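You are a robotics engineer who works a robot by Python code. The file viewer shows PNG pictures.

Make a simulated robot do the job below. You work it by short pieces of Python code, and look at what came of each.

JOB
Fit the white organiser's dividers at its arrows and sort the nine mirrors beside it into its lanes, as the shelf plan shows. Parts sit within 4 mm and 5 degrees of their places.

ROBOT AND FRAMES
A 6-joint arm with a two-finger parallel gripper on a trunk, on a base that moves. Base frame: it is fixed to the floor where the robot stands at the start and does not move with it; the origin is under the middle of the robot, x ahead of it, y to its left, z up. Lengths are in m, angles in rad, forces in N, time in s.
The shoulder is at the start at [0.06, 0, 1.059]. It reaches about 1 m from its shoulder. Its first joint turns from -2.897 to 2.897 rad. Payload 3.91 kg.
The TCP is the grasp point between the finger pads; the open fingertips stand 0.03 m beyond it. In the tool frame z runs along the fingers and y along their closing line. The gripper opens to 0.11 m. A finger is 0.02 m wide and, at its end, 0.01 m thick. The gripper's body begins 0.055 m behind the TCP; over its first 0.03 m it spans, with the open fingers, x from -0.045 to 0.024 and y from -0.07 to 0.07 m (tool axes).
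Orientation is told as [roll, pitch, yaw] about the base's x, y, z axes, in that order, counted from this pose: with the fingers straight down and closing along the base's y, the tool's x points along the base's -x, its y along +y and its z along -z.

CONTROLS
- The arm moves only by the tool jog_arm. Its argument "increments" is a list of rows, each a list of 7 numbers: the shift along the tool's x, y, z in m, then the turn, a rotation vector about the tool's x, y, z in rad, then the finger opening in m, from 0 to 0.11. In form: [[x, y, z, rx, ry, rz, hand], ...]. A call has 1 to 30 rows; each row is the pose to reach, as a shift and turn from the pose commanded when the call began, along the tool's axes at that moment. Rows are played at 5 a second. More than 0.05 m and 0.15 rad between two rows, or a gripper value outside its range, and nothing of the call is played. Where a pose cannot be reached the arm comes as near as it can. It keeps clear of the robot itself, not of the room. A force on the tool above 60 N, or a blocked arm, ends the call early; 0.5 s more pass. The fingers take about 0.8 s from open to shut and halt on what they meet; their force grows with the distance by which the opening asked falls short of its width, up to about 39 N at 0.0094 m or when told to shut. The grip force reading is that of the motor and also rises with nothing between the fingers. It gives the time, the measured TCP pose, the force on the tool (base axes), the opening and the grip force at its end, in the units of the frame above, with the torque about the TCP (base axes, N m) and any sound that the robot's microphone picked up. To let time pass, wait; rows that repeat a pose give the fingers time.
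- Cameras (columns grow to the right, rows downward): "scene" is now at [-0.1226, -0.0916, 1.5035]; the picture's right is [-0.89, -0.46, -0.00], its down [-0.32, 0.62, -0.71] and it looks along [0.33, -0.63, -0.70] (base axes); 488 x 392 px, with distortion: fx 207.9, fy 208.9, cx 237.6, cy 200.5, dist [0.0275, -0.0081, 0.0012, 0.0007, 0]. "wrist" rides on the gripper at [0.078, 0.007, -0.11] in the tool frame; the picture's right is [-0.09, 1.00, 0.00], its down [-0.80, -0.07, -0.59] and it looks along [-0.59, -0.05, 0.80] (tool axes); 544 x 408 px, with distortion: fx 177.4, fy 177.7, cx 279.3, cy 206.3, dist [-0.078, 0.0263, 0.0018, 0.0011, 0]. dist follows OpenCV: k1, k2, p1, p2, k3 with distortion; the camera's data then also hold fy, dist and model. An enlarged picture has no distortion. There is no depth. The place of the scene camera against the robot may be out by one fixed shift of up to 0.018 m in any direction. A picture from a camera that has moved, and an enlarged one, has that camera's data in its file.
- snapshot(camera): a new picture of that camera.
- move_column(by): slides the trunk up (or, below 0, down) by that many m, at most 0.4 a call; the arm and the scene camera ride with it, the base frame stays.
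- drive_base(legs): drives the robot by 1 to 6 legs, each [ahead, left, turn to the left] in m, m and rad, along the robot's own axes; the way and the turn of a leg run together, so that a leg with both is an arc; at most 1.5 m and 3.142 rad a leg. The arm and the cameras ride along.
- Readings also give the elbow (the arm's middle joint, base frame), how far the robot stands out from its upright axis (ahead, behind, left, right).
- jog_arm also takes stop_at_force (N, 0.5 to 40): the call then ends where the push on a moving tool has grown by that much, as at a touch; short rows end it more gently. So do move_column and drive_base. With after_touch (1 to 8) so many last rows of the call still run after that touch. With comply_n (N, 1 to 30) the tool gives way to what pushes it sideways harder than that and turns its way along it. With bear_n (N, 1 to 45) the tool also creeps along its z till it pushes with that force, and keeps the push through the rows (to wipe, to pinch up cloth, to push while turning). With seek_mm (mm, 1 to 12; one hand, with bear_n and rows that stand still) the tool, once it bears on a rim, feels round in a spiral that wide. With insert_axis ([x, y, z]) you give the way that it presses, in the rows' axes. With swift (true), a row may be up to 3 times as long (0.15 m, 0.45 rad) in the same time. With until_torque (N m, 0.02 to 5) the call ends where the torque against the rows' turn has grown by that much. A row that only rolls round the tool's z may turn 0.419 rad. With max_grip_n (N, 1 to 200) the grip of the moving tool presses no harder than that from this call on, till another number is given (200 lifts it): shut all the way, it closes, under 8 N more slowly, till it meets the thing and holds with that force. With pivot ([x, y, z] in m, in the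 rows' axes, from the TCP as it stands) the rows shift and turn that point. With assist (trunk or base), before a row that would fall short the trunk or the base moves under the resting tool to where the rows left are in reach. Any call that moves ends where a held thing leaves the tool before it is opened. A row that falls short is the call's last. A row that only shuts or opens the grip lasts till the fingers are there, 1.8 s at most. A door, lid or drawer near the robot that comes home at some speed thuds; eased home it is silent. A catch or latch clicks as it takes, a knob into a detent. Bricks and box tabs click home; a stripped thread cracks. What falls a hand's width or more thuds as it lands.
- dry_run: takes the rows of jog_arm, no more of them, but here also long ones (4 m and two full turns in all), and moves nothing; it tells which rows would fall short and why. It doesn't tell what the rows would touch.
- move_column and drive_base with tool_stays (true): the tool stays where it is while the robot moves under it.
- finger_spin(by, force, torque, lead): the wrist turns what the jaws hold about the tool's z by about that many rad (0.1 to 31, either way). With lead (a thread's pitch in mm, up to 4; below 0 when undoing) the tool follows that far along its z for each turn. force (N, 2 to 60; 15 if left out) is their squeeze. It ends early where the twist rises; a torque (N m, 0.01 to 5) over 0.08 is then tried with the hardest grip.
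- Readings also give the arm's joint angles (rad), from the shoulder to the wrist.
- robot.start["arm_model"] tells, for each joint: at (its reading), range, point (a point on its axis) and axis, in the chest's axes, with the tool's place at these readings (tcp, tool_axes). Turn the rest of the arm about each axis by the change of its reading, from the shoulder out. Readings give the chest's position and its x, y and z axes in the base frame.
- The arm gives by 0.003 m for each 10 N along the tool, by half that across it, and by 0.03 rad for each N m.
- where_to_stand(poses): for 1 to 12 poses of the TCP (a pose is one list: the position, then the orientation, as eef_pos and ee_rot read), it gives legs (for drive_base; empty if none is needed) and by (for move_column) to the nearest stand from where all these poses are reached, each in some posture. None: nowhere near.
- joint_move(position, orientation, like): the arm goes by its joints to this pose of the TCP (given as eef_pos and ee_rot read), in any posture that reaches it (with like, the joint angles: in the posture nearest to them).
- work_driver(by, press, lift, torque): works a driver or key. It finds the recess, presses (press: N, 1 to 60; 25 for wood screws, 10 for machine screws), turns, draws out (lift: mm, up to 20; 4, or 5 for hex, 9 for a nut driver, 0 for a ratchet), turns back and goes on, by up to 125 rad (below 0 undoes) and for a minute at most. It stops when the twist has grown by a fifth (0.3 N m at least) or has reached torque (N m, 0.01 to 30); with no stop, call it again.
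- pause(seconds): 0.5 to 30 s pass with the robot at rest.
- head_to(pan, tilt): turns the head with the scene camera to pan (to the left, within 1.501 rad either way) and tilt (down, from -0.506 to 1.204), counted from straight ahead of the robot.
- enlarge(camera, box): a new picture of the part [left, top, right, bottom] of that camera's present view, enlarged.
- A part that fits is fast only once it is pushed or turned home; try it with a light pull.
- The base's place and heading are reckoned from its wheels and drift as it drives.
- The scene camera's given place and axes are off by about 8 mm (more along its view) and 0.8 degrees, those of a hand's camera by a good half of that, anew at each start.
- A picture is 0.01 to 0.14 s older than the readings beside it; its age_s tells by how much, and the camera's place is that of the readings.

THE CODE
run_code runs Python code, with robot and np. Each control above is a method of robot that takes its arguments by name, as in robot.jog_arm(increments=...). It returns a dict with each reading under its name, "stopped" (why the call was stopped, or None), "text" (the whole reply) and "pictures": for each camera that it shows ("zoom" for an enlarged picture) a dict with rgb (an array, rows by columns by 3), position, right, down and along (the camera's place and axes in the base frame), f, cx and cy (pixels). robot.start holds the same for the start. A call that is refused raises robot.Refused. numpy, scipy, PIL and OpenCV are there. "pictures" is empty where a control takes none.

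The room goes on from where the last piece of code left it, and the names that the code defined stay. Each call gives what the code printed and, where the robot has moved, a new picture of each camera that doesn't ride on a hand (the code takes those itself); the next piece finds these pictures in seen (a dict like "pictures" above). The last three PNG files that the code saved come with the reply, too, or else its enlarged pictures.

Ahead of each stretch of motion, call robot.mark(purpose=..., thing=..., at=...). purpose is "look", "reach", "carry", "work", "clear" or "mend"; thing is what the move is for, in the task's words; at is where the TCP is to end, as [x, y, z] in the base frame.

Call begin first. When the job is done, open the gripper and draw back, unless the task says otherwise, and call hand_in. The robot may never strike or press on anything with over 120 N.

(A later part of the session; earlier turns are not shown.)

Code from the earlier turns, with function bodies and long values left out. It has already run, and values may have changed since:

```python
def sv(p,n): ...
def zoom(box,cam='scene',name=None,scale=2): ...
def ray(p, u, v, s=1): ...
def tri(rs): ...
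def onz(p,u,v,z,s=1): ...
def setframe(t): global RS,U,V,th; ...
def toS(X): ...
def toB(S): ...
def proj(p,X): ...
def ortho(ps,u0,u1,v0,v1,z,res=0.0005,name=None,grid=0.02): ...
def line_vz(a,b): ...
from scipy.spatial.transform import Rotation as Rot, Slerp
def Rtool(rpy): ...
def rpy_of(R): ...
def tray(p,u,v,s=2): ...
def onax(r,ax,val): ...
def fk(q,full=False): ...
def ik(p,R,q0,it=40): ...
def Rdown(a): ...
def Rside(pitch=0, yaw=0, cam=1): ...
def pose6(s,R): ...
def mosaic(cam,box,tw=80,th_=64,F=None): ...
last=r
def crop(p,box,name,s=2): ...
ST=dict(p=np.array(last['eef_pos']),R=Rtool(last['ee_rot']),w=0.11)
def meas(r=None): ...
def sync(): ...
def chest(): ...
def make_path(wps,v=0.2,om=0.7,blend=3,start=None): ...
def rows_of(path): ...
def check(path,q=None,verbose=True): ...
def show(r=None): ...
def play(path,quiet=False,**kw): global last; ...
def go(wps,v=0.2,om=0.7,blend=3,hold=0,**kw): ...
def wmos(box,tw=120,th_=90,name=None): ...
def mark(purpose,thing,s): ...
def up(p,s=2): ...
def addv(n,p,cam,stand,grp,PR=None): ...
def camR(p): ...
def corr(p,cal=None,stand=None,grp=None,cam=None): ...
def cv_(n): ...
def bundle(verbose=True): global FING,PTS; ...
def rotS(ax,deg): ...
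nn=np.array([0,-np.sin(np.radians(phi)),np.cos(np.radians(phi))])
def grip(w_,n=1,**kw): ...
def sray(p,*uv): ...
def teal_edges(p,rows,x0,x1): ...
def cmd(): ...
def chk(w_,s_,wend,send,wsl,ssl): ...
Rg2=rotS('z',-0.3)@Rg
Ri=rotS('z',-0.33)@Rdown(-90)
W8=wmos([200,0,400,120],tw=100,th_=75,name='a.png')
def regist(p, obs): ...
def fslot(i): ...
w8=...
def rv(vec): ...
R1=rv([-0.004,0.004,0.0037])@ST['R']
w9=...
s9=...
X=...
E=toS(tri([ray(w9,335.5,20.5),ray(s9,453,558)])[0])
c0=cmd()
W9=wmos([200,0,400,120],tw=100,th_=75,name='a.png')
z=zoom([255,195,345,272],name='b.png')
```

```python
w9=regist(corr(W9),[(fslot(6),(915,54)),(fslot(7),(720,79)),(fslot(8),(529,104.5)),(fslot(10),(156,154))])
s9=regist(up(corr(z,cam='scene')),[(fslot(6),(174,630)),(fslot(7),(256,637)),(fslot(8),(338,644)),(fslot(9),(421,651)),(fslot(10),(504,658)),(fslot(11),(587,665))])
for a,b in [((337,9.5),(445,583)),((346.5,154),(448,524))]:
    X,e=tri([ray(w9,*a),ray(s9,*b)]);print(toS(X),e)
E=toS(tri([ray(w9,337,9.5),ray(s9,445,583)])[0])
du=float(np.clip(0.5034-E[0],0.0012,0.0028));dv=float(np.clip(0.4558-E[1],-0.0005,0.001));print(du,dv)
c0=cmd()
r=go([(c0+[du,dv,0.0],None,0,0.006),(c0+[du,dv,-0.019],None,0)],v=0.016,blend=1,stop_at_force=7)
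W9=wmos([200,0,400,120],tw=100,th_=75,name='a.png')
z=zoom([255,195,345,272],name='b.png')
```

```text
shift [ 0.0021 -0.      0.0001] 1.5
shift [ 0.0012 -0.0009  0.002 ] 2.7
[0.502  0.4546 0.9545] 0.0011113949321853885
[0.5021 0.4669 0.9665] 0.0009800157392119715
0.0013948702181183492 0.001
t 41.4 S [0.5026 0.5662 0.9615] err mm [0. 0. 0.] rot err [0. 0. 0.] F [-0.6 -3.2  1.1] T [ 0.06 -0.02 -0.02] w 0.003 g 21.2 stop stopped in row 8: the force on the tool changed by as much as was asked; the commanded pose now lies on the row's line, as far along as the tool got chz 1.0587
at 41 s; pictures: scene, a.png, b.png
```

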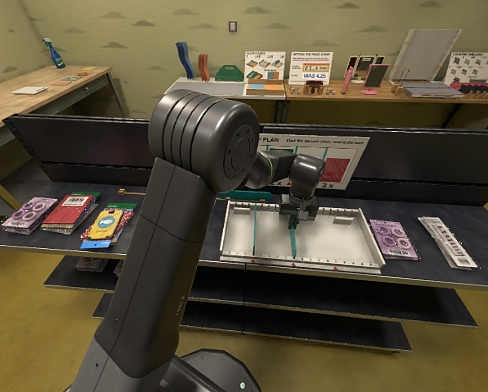

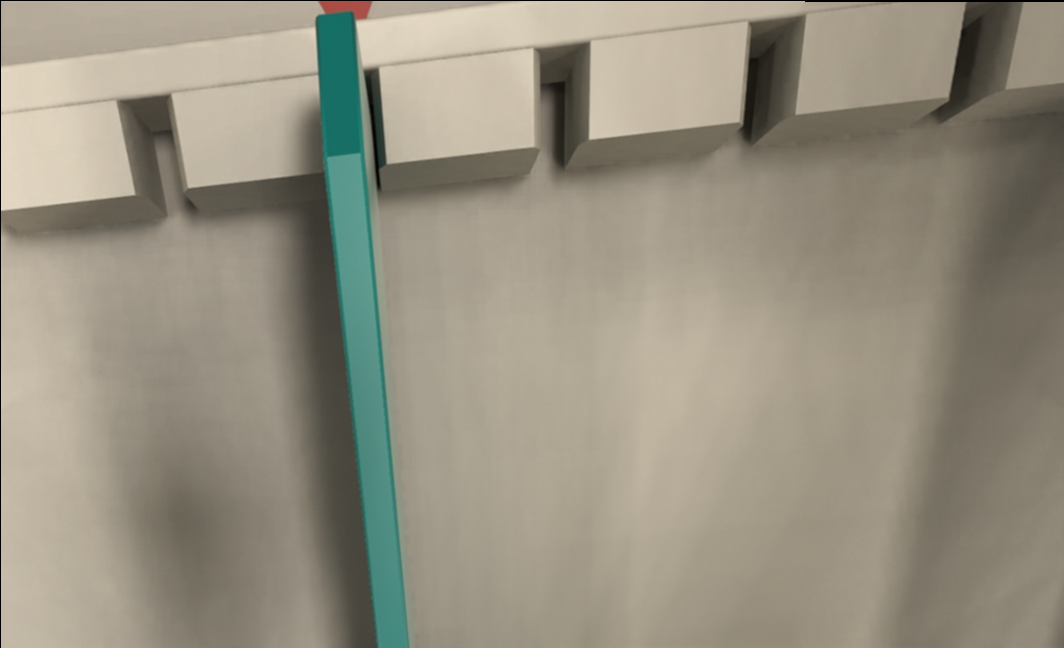

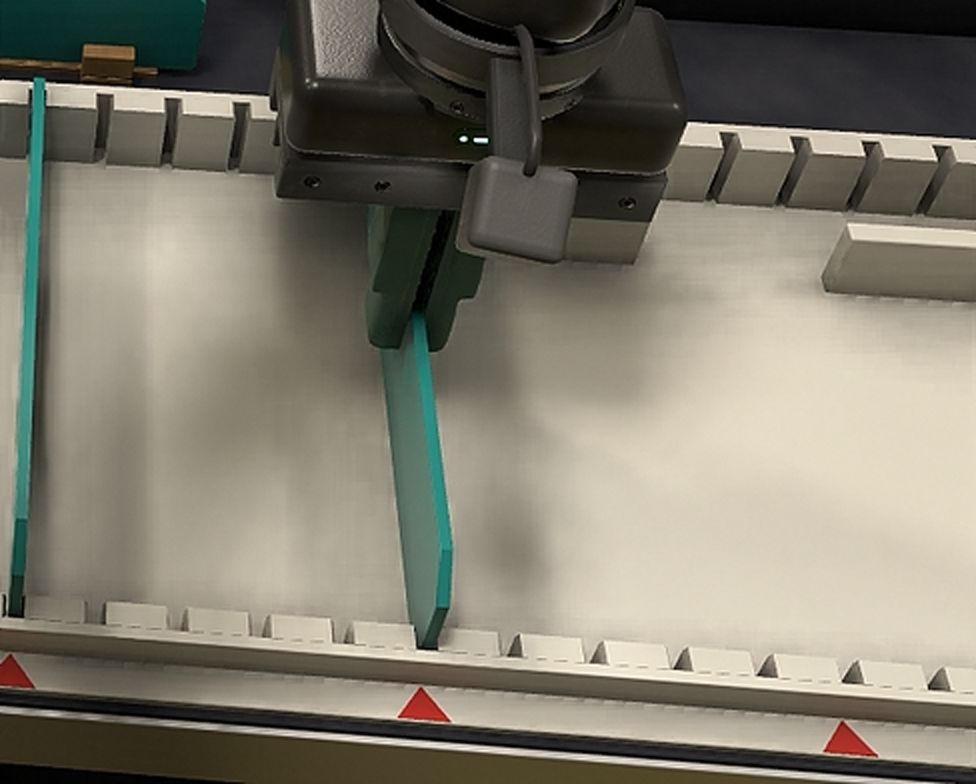

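```python
c0=cmd();mark('clear','middle divider',c0+[0,0,0.035])
go([(None,None,0.022),(c0+[0,0,0.035],None,0.022)],v=0.12,blend=1)
G=np.array([0.335,0.7145,0.905])+0.057*nn
mark('reach','right divider',G)
go([([0.48,0.58,1.015],Rdown(-70),0.022),([0.35,0.675,1.015],rotS('x',5)@Rdown(0),0.022),(G+0.036*nn+[0,-0.005,0],Rg2,0.022,0.1)],v=0.22)
W7=wmos([90,0,400,250],name='a.png')
z=zoom([215,195,325,275],name='b.png')
```

```text
t 42.7 S [0.5018 0.5674 0.9962] err mm [-0.8  1.2 -0.3] rot err [-0.    -0.006 -0.001] F [ 0.4 -0.1 -0.6] T [ 0.    0.03 -0.02] w 0.0218 g 0.0 stop None chz 1.0588
t 46.8 S [0.3361 0.7021 0.996 ] err mm [ 1.1  2.3 -1.5] rot err [-0.002 -0.002  0.002] F [0.5 0.9 0.3] T [ 0.01 -0.03  0.01] w 0.0218 g 0.1 stop None chz 1.0587
at 47 s; pictures: scene, a.png, b.png
```

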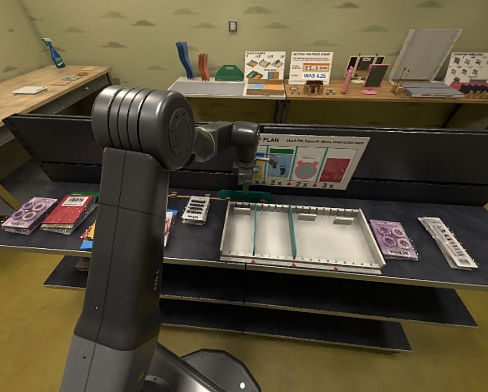

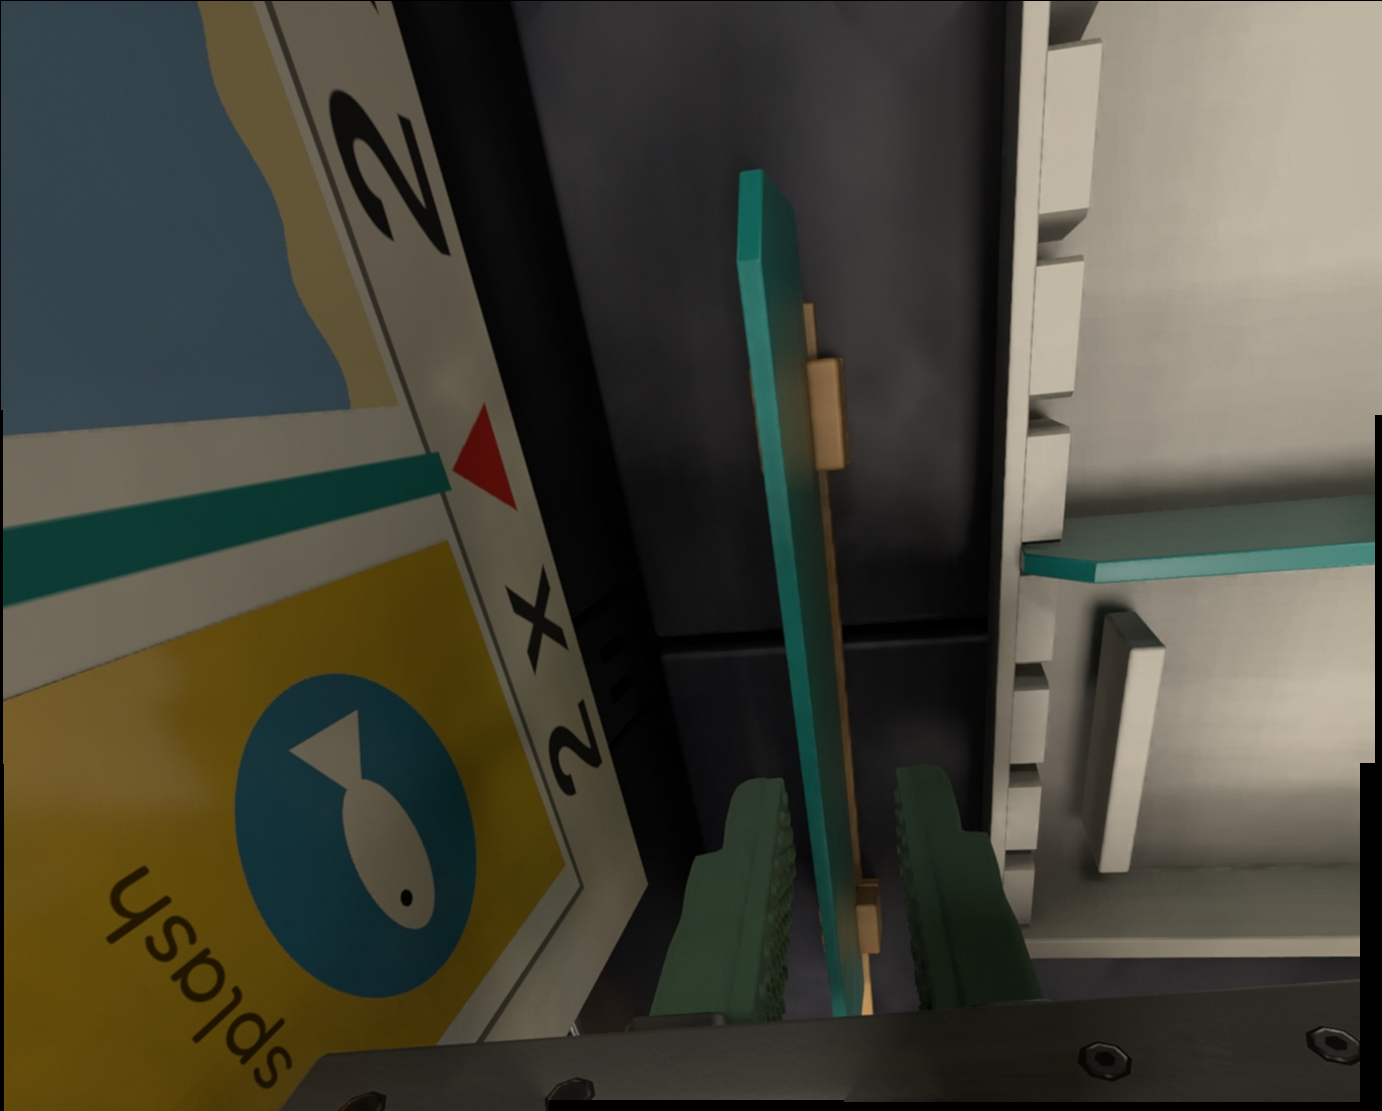

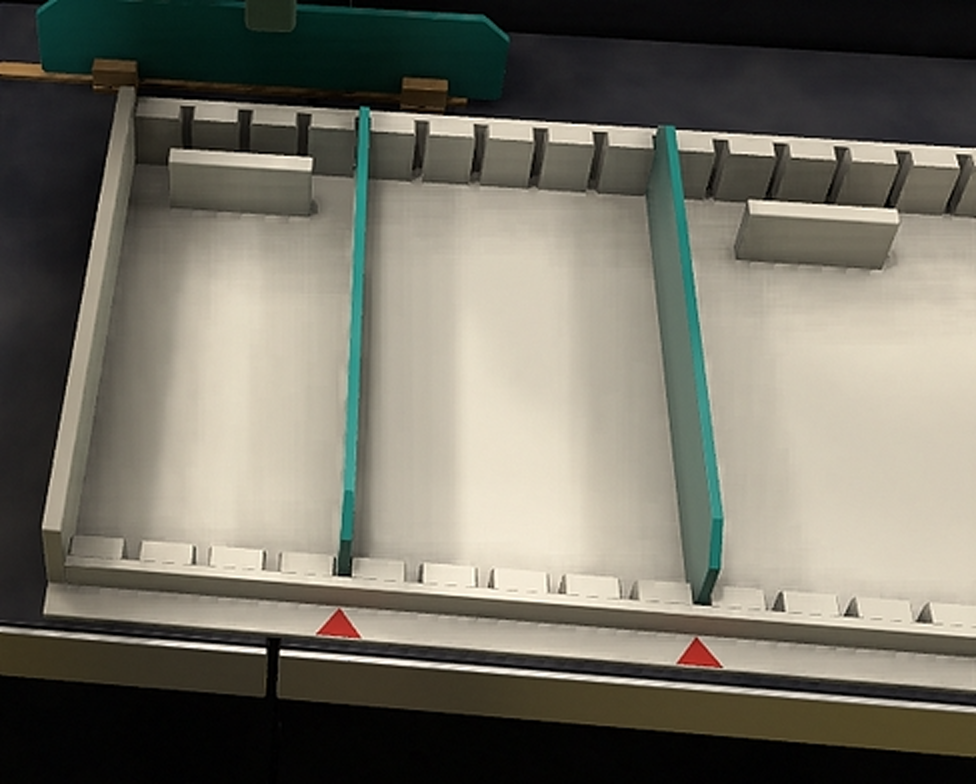

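```python
w7=corr(W7);C2=cv_('c2')
for a,b in [((647,884),(135,342)),((406,897),(214,252)),((452,469),(288,319)),((517,511),(273,339))]:
    X,e=tri([ray(w7,*a),ray(C2,*b)]);print(toS(X),e)
for uv in [(749,260),(791,600),(839,1010)]:print(toS(onz(w7,*uv,0.9487)))
print(toS(onz(w7,751,171,0.937)))
print('back slots',toS(onz(w7,1038,251,0.9307)),toS(onz(w7,1029,412,0.9307)),toS(onz(w7,1015,670,0.9307)))
X,e=tri([ray(w7,1097,572),ray(up(corr(z,cam='scene')),365,107)]);print('div1 back top corner',toS(X),e)
print('div1 bottom edge on floor',toS(onz(w7,1100,515,0.902)),toS(onz(w7,1370,496,0.902)),toS(onz(w7,1370,541,0.949)),toS(onz(w7,1097,563,0.949)))
```

```text
[0.3068 0.7622 0.9453] 0.00039194553905072847
[0.3562 0.7617 1.0223] 0.00018539797550141517
[0.4057 0.761  0.9726] 0.000658406294051405
[0.3974 0.7614 0.9549] 0.0007113960147917963
[0.4277 0.7133 0.9487]
[0.3762 0.7133 0.9487]
[0.2632 0.7142 0.9487]
[0.4397 0.7133 0.937 ]
back slots [0.4258 0.666  0.9307] [0.4027 0.6662 0.9307] [0.3534 0.6666 0.9307]
div1 back top corner [0.3781 0.6543 0.9505] 0.0006329259945276388
div1 bottom edge on floor [0.3795 0.6454 0.902 ] [0.3787 0.5862 0.902 ] [0.3789 0.607  0.949 ] [0.3788 0.6543 0.949 ]
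at 47 s; pictures: none, as the robot has not moved
```

```python
G=np.array([0.3345,0.7058,0.9635])
r=go([(G+0.02*nn,Rg2,0.022),(G,Rg2,0.022)],v=0.025,blend=1,stop_at_force=5)
if not r['stopped']:
    grip(0.0)
    if np.linalg.norm(last['contact_force'])<7 and last['width']>0.002:
        mark('carry','right divider',[0.6297,0.560,0.962])
        r=go([(cmd()+0.016*nn,None,0)],v=0.025,blend=1,stop_at_force=12)
W8=wmos([200,0,400,120],tw=100,th_=75,name='a.png')
z=zoom([195,150,295,230],name='b.png')
```

```text
t 48.9 S [0.3335 0.7064 0.9616] err mm [-1.   0.6 -1.9] rot err [-0.004 -0.004  0.001] F [-0.1 -0.7 -0.4] T [-0.04  0.03  0.  ] w 0.0218 g 0.2 stop None chz 1.0587
t 50.3 S [0.3354 0.7077 0.9619] err mm [ 0.9  1.9 -1.6] rot err [ 0.004 -0.006 -0.005] F [0.7 5.8 1.1] T [0.1  0.01 0.04] w 0.003 g 38.3 stop None chz 1.0591
t 51.6 S [0.3354 0.7038 0.9756] err mm [ 0.9 -0.3 -3.8] rot err [-0.003 -0.007 -0.002] F [ 0.2  0.2 -0.3] T [0.01 0.02 0.03] w 0.003 g 20.4 stop None chz 1.0576
at 52 s; pictures: scene, a.png, b.png
```

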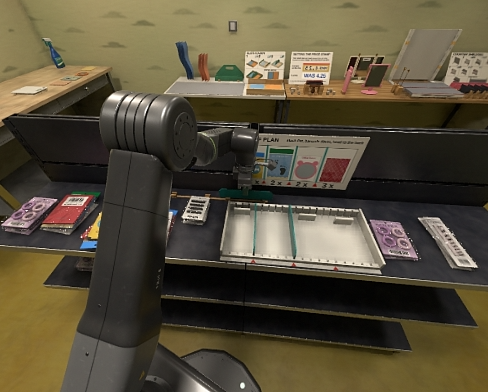

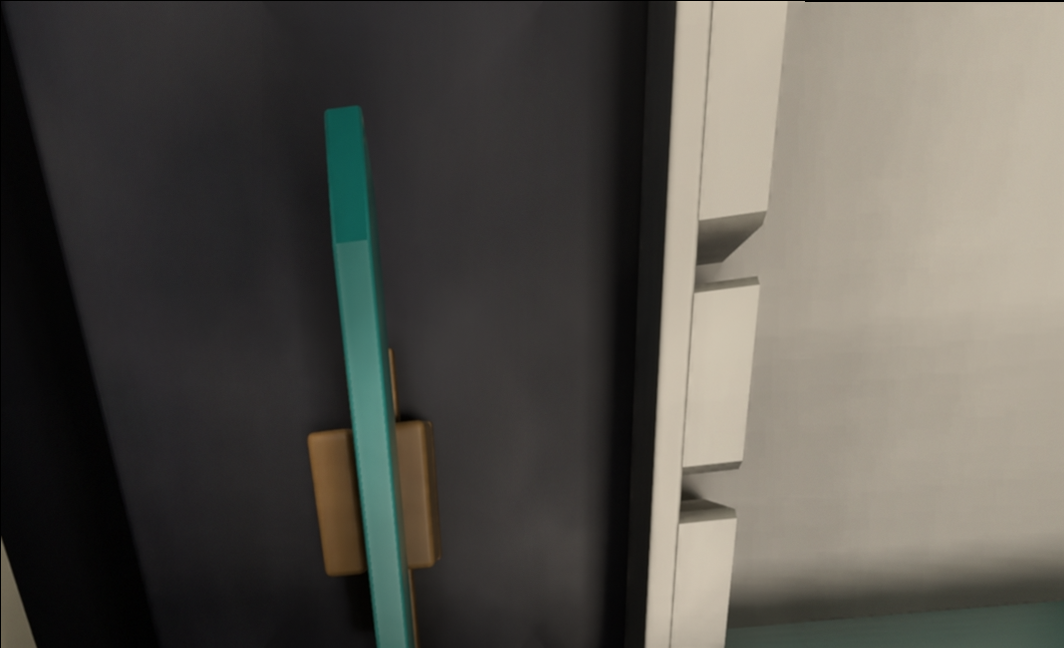

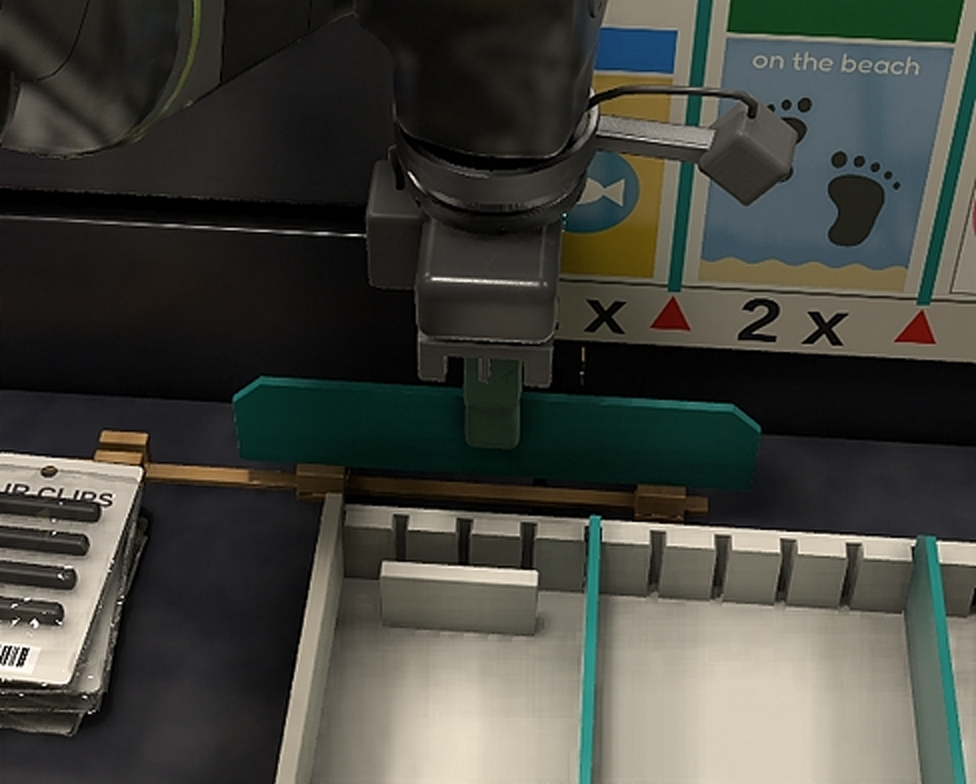

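```python
def softsync(k=0.7):
    p,R=meas();ST['p']=ST['p']+k*(p-ST['p']);ST['R']=Rot.from_rotvec(k*Rot.from_matrix(R@ST['R'].T).as_rotvec()).as_matrix()@ST['R']
softsync()
path=make_path([([0.335,0.695,1.035],Rg2,0,0.14),([0.42,0.62,1.045],Rdown(-18),0),([0.61,0.560,1.035],Ri,0),([0.629,0.560,1.015],Ri,0,0.12),([0.629,0.560,0.997],Ri,0,0.08)],v=0.22)
check(path);t=robot.dry_run(increments=rows_of(path))['text'];print(t)
if 'every row' in t:
    play(path)
    W8=wmos([200,0,400,120],tw=100,th_=75,name='a.png')
    W8b=wmos([180,180,380,255],tw=100,th_=75,name='b.png')
```

```text
rows 18 ik err 0.0001 max dq [0.06 0.03 0.   0.04 0.01 0.04 0.1 ] 
 qmin [ 1.36  0.79  0.    0.8  -0.    1.1  -1.75] qmax [ 1.86  0.99  0.    1.06  0.02  1.38 -0.66] qend [ 1.86  0.99  0.    0.81  0.    1.34 -0.67]
every row is in reach
t 56.4 S [0.6268 0.5629 0.9971] err mm [-2.2  2.9  0.1] rot err [-0.002 -0.002 -0.003] F [-0.1  0.2 -0.7] T [-0.02 -0.    0.02] w 0.003 g 20.5 stop None chz 1.0589
at 56 s; pictures: scene, a.png, b.png
```

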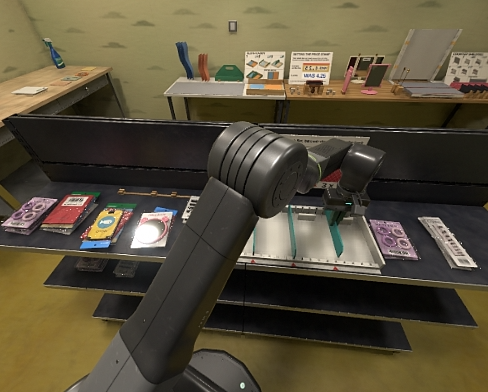

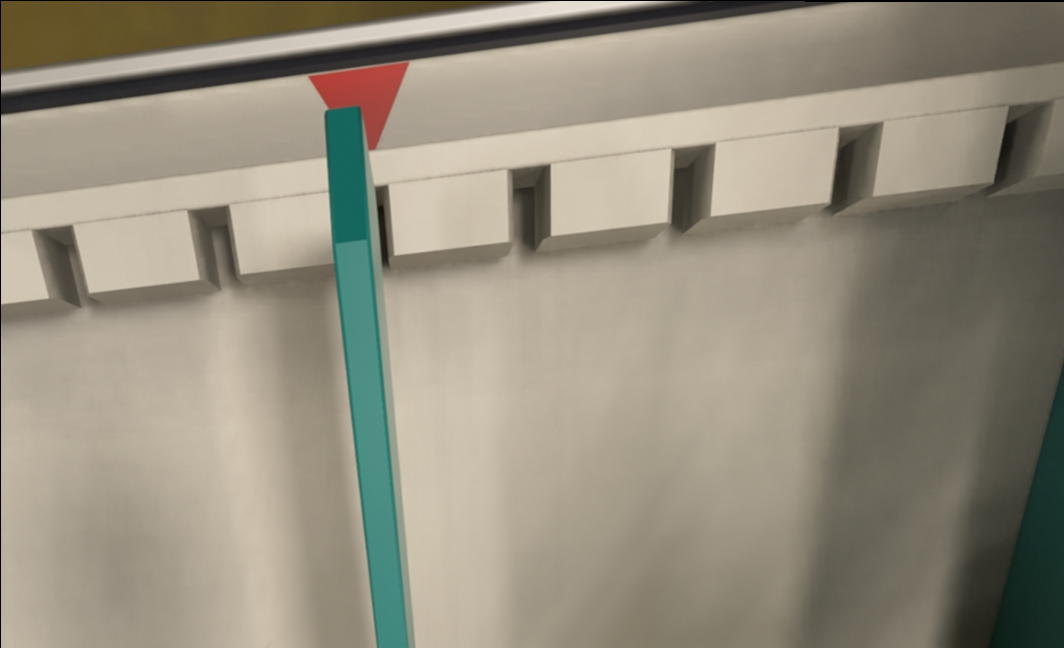

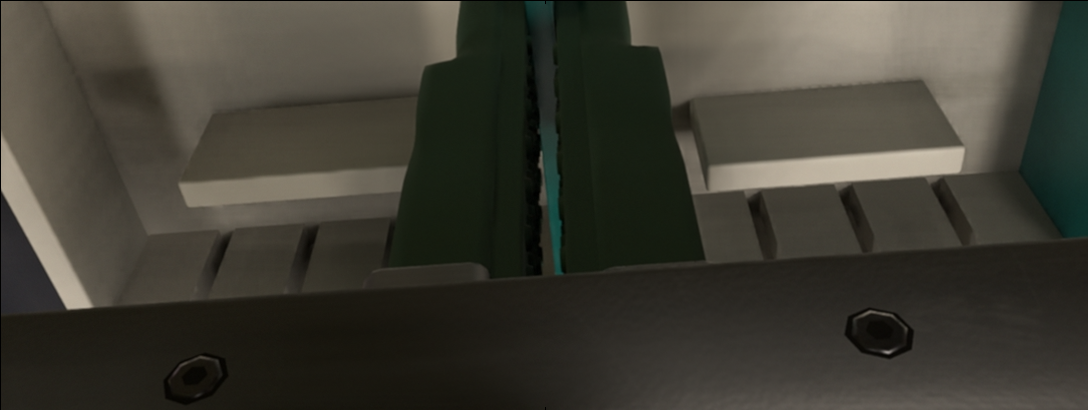

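```python
w8=regist(corr(W8),[(fslot(10),(1029,104)),(fslot(11),(860,125)),(fslot(12),(693,146)),(fslot(13),(529,167)),(fslot(15),(208,207.5)),(fslot(16),(52,227))])
cz=w8['position'][2];print(toS(w8['position']))
E=toS(onz(w8,342.5,107.5,cz-0.1335));print('end',E,'slot',fslot(14))
e=teal_edges(w8,range(255,640,15),295,440)
pts=np.array([toS(onz(w8,a,y,cz-0.1215)) for y,a,b in e]);print(np.polyfit(pts[:,1]-0.456,pts[:,0],1))
a,b=toS(onz(w8,1008,106,0.9154)),toS(onz(w8,32,230,0.9154));print('wall slope',(b[1]-a[1])/(b[0]-a[0]))
print(toS(meas()[1][:,0]),toS(meas()[1][:,2]),toS(w8['right']),toS(w8['along']))
wb_=corr(W8b);wb_['position']=w8['position']
for uv in [(963,146),(705,163),(178,182)]:print(toS(onz(wb_,*uv,0.9295)))
for uv in [(921,81),(691,99),(214,114),(147,234),(1019,171)]:print(toS(onz(wb_,*uv,0.902)))
```

```text
shift [0.003  0.002  0.0006] 1.0
[0.6243 0.4872 1.1075]
end [0.6294 0.458  0.974 ] slot [0.6292 0.4539 0.9154]
[0.0064 0.6313]
wall slope -0.004908910925274367
[-0.0091 -1.      0.002 ] [ 0.002 -0.002 -1.   ] [-0.9954  0.0953  0.0068] [ 0.0507  0.587  -0.808 ]
[0.537  0.6267 0.9295]
[0.5974 0.6257 0.9295]
[0.7235 0.6187 0.9295]
[0.5378 0.626  0.902 ]
[0.597  0.6256 0.902 ]
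[0.7221 0.6178 0.902 ]
[0.7539 0.6568 0.902 ]
[0.5066 0.6586 0.902 ]
at 56 s; pictures: none, as the robot has not moved
```

```python
c0=cmd()
r=go([(c0+[-0.0002,-0.0029,-0.006],None,0)],v=0.02,blend=1)
W8=wmos([200,0,400,120],tw=100,th_=75,name='a.png')
```

```text
t 57.3 S [0.6266 0.5596 0.9921] err mm [-2.2  2.5  1.1] rot err [-0.001 -0.002 -0.003] F [-0.3 -1.2 -0.2] T [0.03 0.01 0.  ] w 0.003 g 20.5 stop None chz 1.0589
at 57 s; pictures: scene, a.png
```

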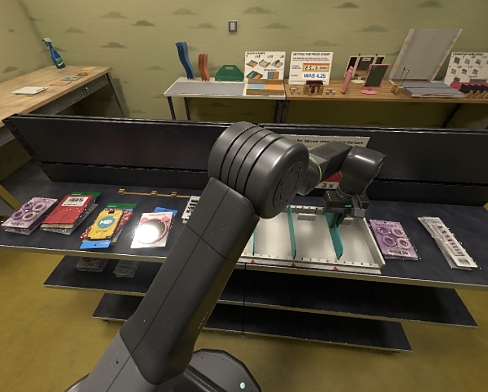

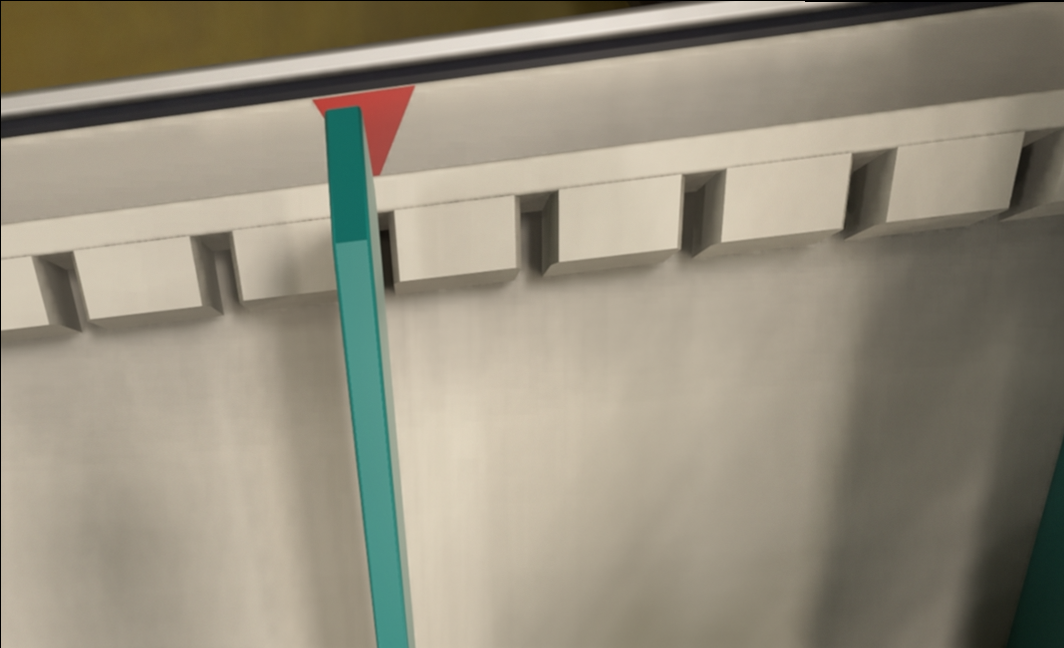

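```python
w8=regist(corr(W8),[(fslot(11),(874,150)),(fslot(12),(704,171.5)),(fslot(13),(537,192.5)),(fslot(15),(210,233.5)),(fslot(16),(52,253.5))])
cz=w8['position'][2]
E=toS(onz(w8,342.5,107.5,cz-0.1335));d=fslot(14)+[0,0.0007,0]-E;print('end',E,d)
if abs(d[0])<0.0015 and abs(d[1])<0.0015:
    c0=cmd()
    r=go([(c0+[0.7*d[0],0.8*d[1],-0.003],None,0),(c0+[0.7*d[0],0.8*d[1],-0.036],None,0)],v=0.02,blend=1,stop_at_force=5)
W9=wmos([200,0,400,120],tw=100,th_=75,name='a.png')
z=zoom([295,195,385,277],name='b.png')
```

```text
shift [ 0.0024  0.0009 -0.0002] 1.0
end [0.6298 0.4542 0.9683] [-0.0006  0.0005 -0.0529]
t 59.5 S [0.6278 0.5569 0.9678] err mm [0. 0. 0.] rot err [0. 0. 0.] F [-1.3  1.3 -0.9] T [0.   0.11 0.03] w 0.003 g 20.1 stop stopped in row 8: the force on the tool changed by as much as was asked; the commanded pose now lies on the row's line, as far along as the tool got chz 1.0589
at 59 s; pictures: scene, a.png, b.png
```

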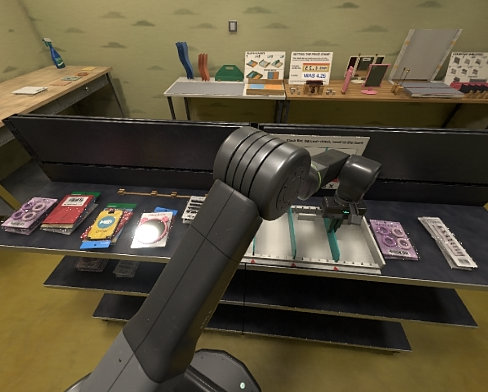

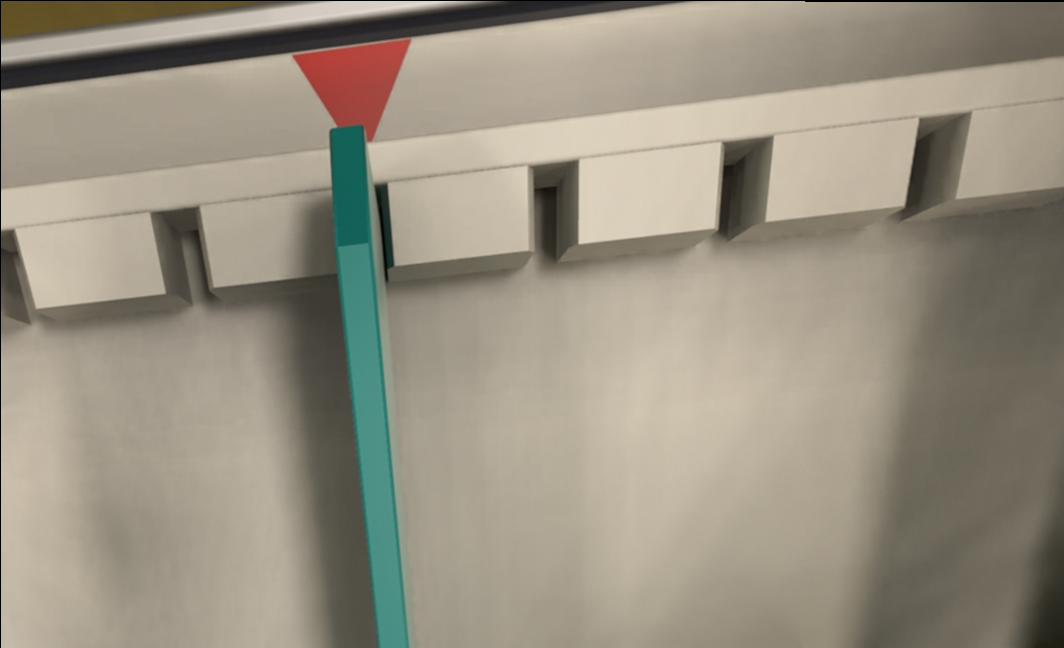

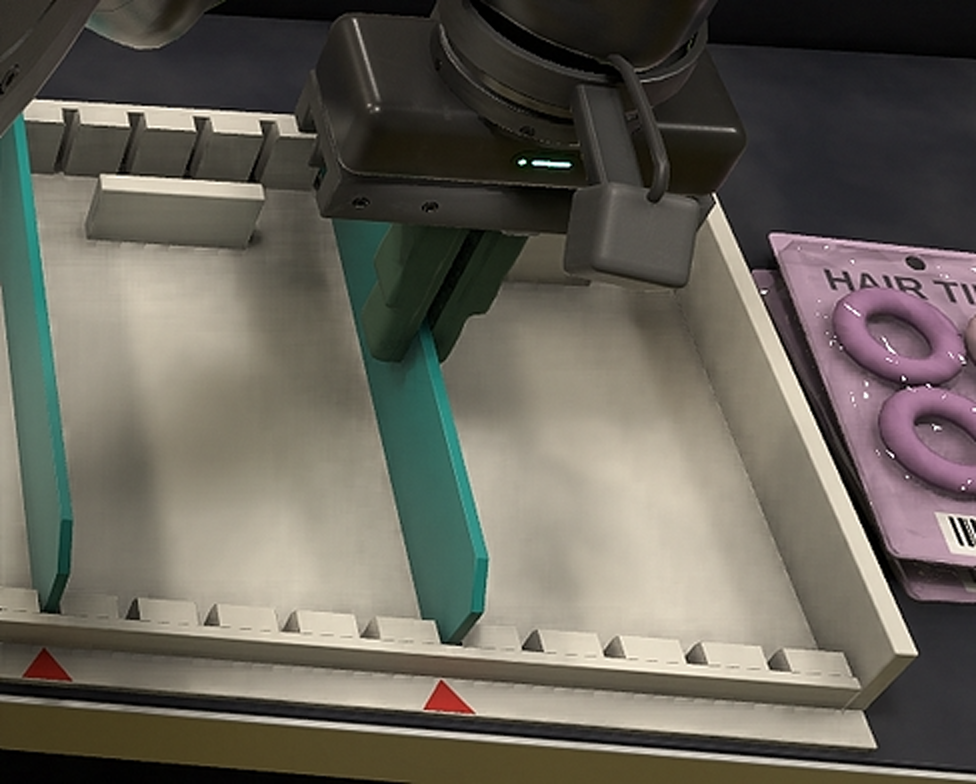

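```python
w9=regist(corr(W9),[(fslot(11),(945,114)),(fslot(12),(747,138.5)),(fslot(13),(553,162)),(fslot(15),(174,209))])
s9=regist(up(corr(z,cam='scene')),[(fslot(10),(133,619)),(fslot(11),(211,625)),(fslot(12),(290,631)),(fslot(13),(370,637)),(fslot(15),(530,650)),(fslot(16),(611,656)),(fslot(17),(693,662))])
for a,b in [((346,127),(479,612)),((353,245),(482,558))]:
    X,e=tri([ray(w9,*a),ray(s9,*b)]);print(toS(X),e)
for uv in [(477,558),(420,335),(421,618),(375,410),(333,221)]:
    print(uv,onax(sray(s9,*uv),0,toS(X)[0]-0.0015))
for uv in [(61,520),(16,118),(36,590),(2,250)]:
    print(uv,onax(sray(s9,*uv),0,0.5025))
e=teal_edges(w9,range(255,640,15),295,440);print(np.polyfit(e[:,0],e[:,1],1),np.polyfit(e[:,0],e[:,2]-e[:,1],1))
e=teal_edges(w8,range(255,640,15),295,440);print(np.polyfit(e[:,0],e[:,1],1),np.polyfit(e[:,0],e[:,2]-e[:,1],1))
zz=zoom([300,195,350,235],name='b.png');zw=zoom([235,170,325,245],cam='wrist',name='a.png')
```

```text
shift [0.003  0.001  0.0013] 0.9
shift [-0.0009 -0.0021  0.0029] 3.2
[0.6302 0.4529 0.9375] 0.0004688732701514322
[0.6301 0.4643 0.95  ] 0.000190090889129459
(477, 558) [0.6286 0.4639 0.9503]
(420, 335) [0.6286 0.5467 0.9551]
(421, 618) [0.6286 0.4714 0.9006]
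(375, 410) [0.6286 0.5501 0.9067]
(333, 221) [0.6286 0.6332 0.913 ]
(61, 520) [0.5025 0.4696 0.9459]
(16, 118) [0.5025 0.6402 0.9521]
(36, 590) [0.5025 0.4703 0.9019]
(2, 250) [0.5025 0.6132 0.907 ]
[  0.1074 308.0476] [-0.0157 41.351 ]
[  0.1115 304.8792] [-0.0186 43.391 ]
at 59 s; pictures: b.png, a.png
```

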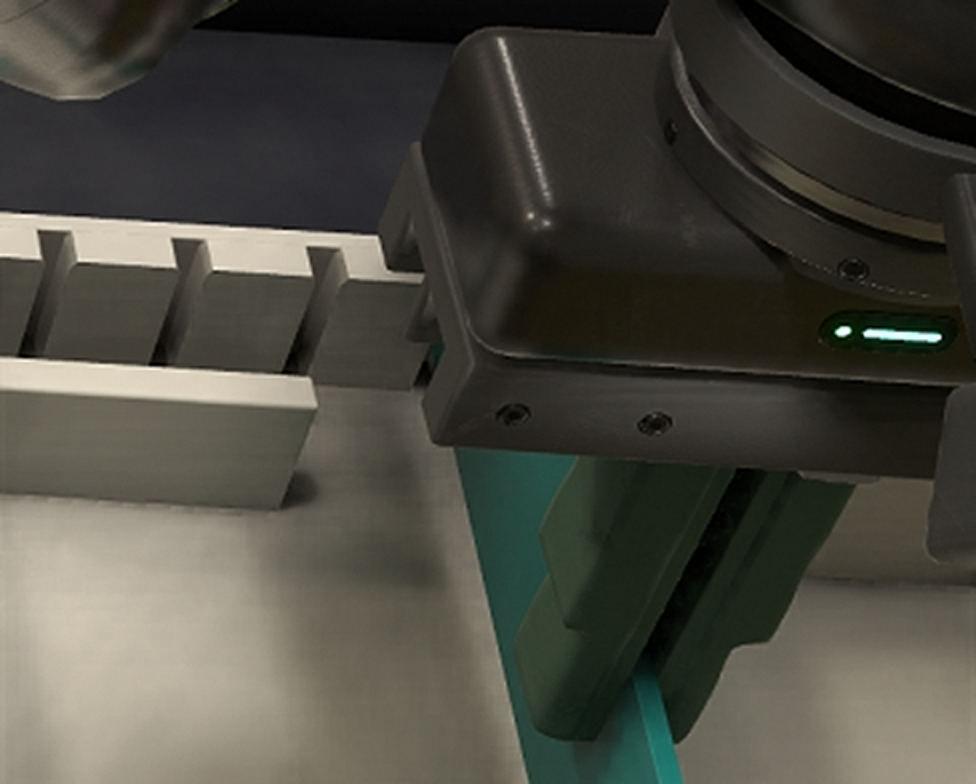

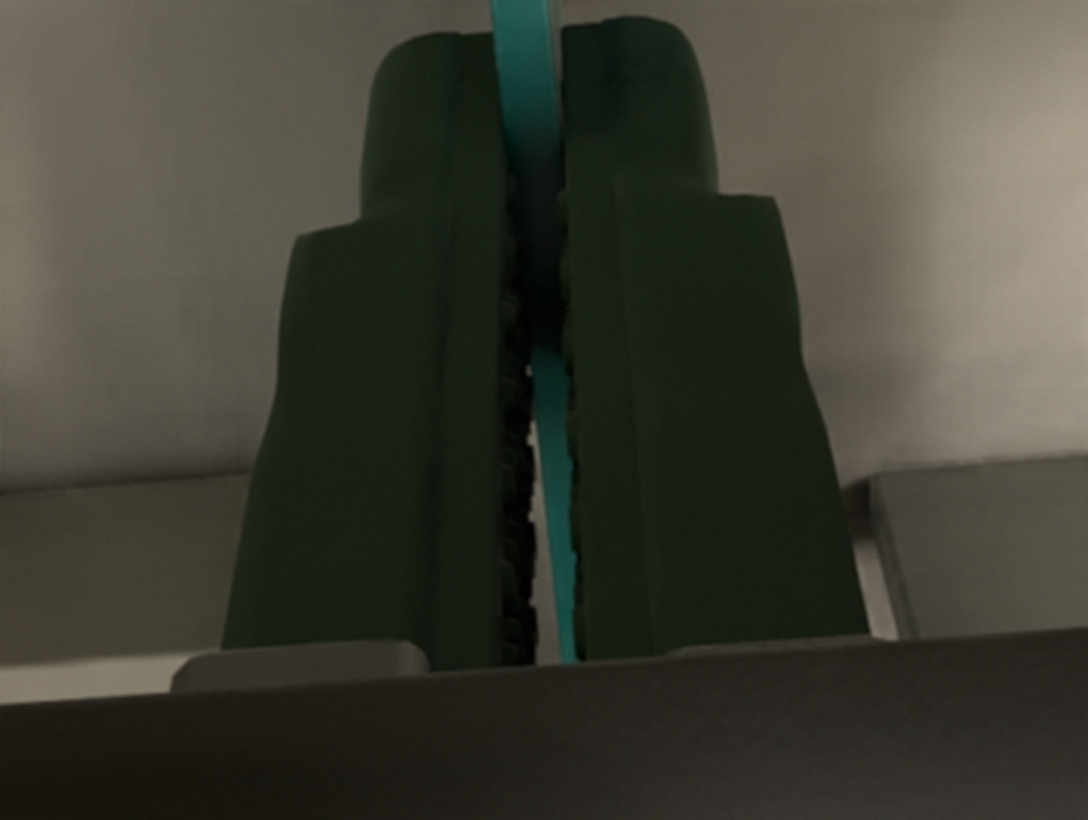

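```python
c0=cmd();mark('work','right divider',c0+[-0.0008,0.002,-0.006])
r=go([(c0+[-0.0008,0.002,-0.006],None,0),(c0+[-0.0008,0.002,-0.011],None,0)],v=0.012,blend=1,stop_at_force=10)
W9=wmos([200,0,400,120],tw=100,th_=75,name='a.png')
z=zoom([295,195,385,277],name='b.png')
```

```text
t 60.9 S [0.6266 0.5597 0.9614] err mm [-0.4  0.8  4.6] rot err [-0.007 -0.006  0.001] F [-1.1  1.6  7.3] T [-0.21  0.04 -0.03] w 0.003 g 20.3 stop None chz 1.0591
at 61 s; pictures: scene, a.png, b.png
```

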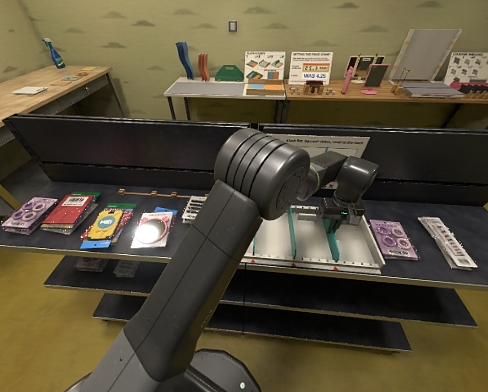

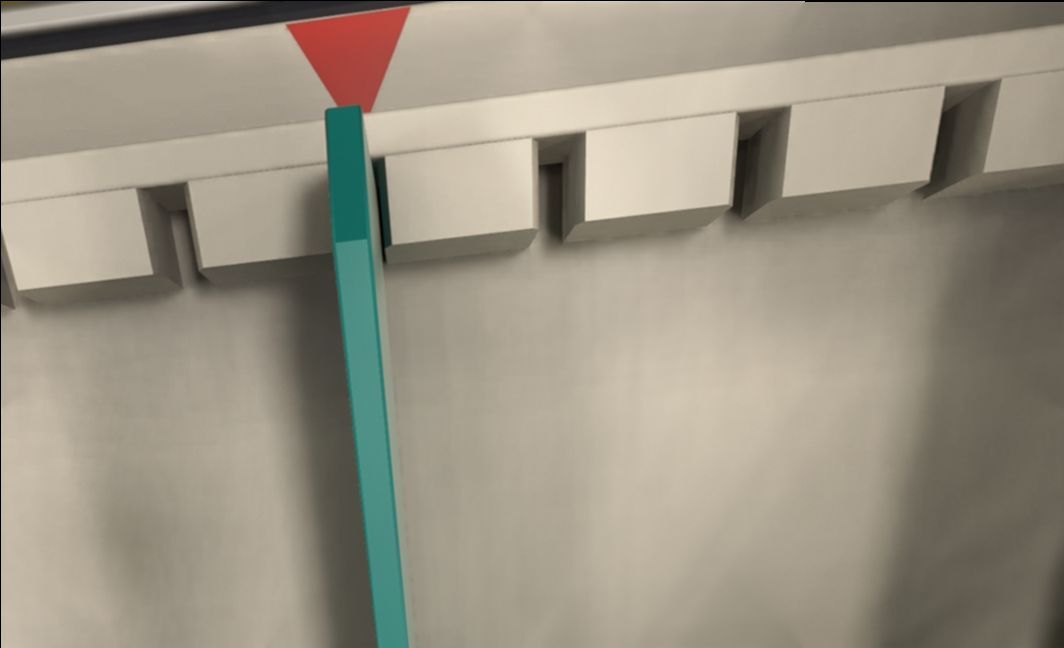

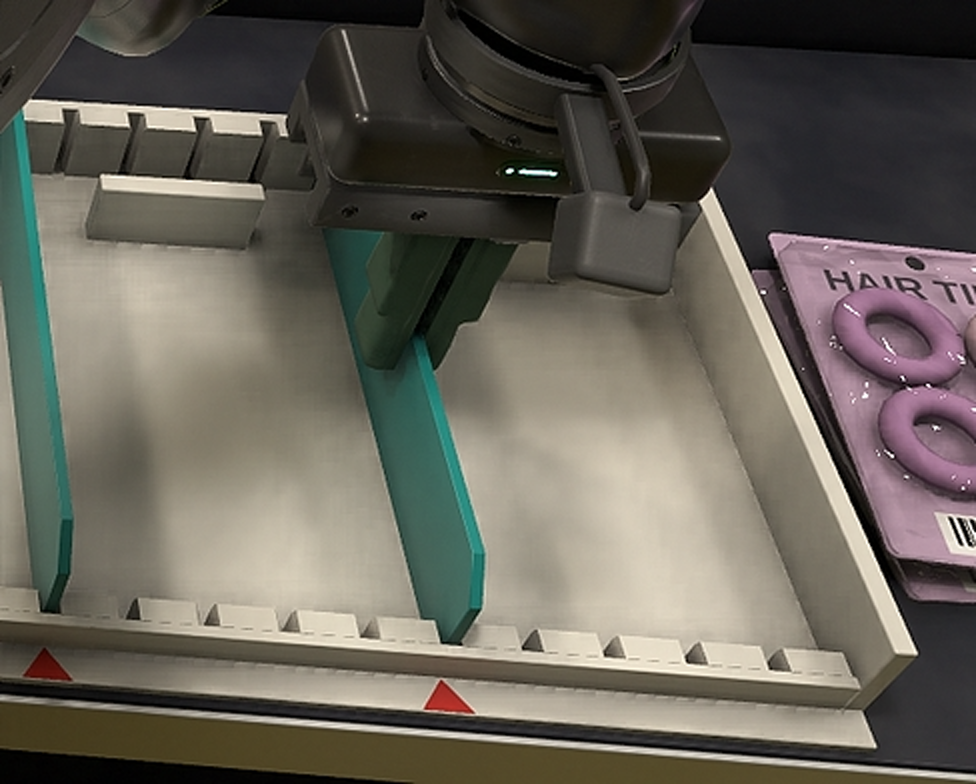

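```python
c0=cmd();mark('clear','right divider',c0+[-0.01,-0.01,0.075])
go([(c0+[0,0,0.003],None,0.024),(c0+[0,0,0.04],None,0.024),(c0+[-0.01,-0.01,0.075],None,0.04)],v=0.12,blend=1)
W10=wmos([100,0,540,250],name='a.png')
```

```text
t 62.4 S [0.6167 0.5512 1.035 ] err mm [-0.3  2.2  3.2] rot err [ 0.003 -0.006 -0.   ] F [-0.3  0.8  0.5] T [-0.02  0.05 -0.04] w 0.0402 g 0.0 stop None chz 1.0589
at 62 s; pictures: scene, a.png
```

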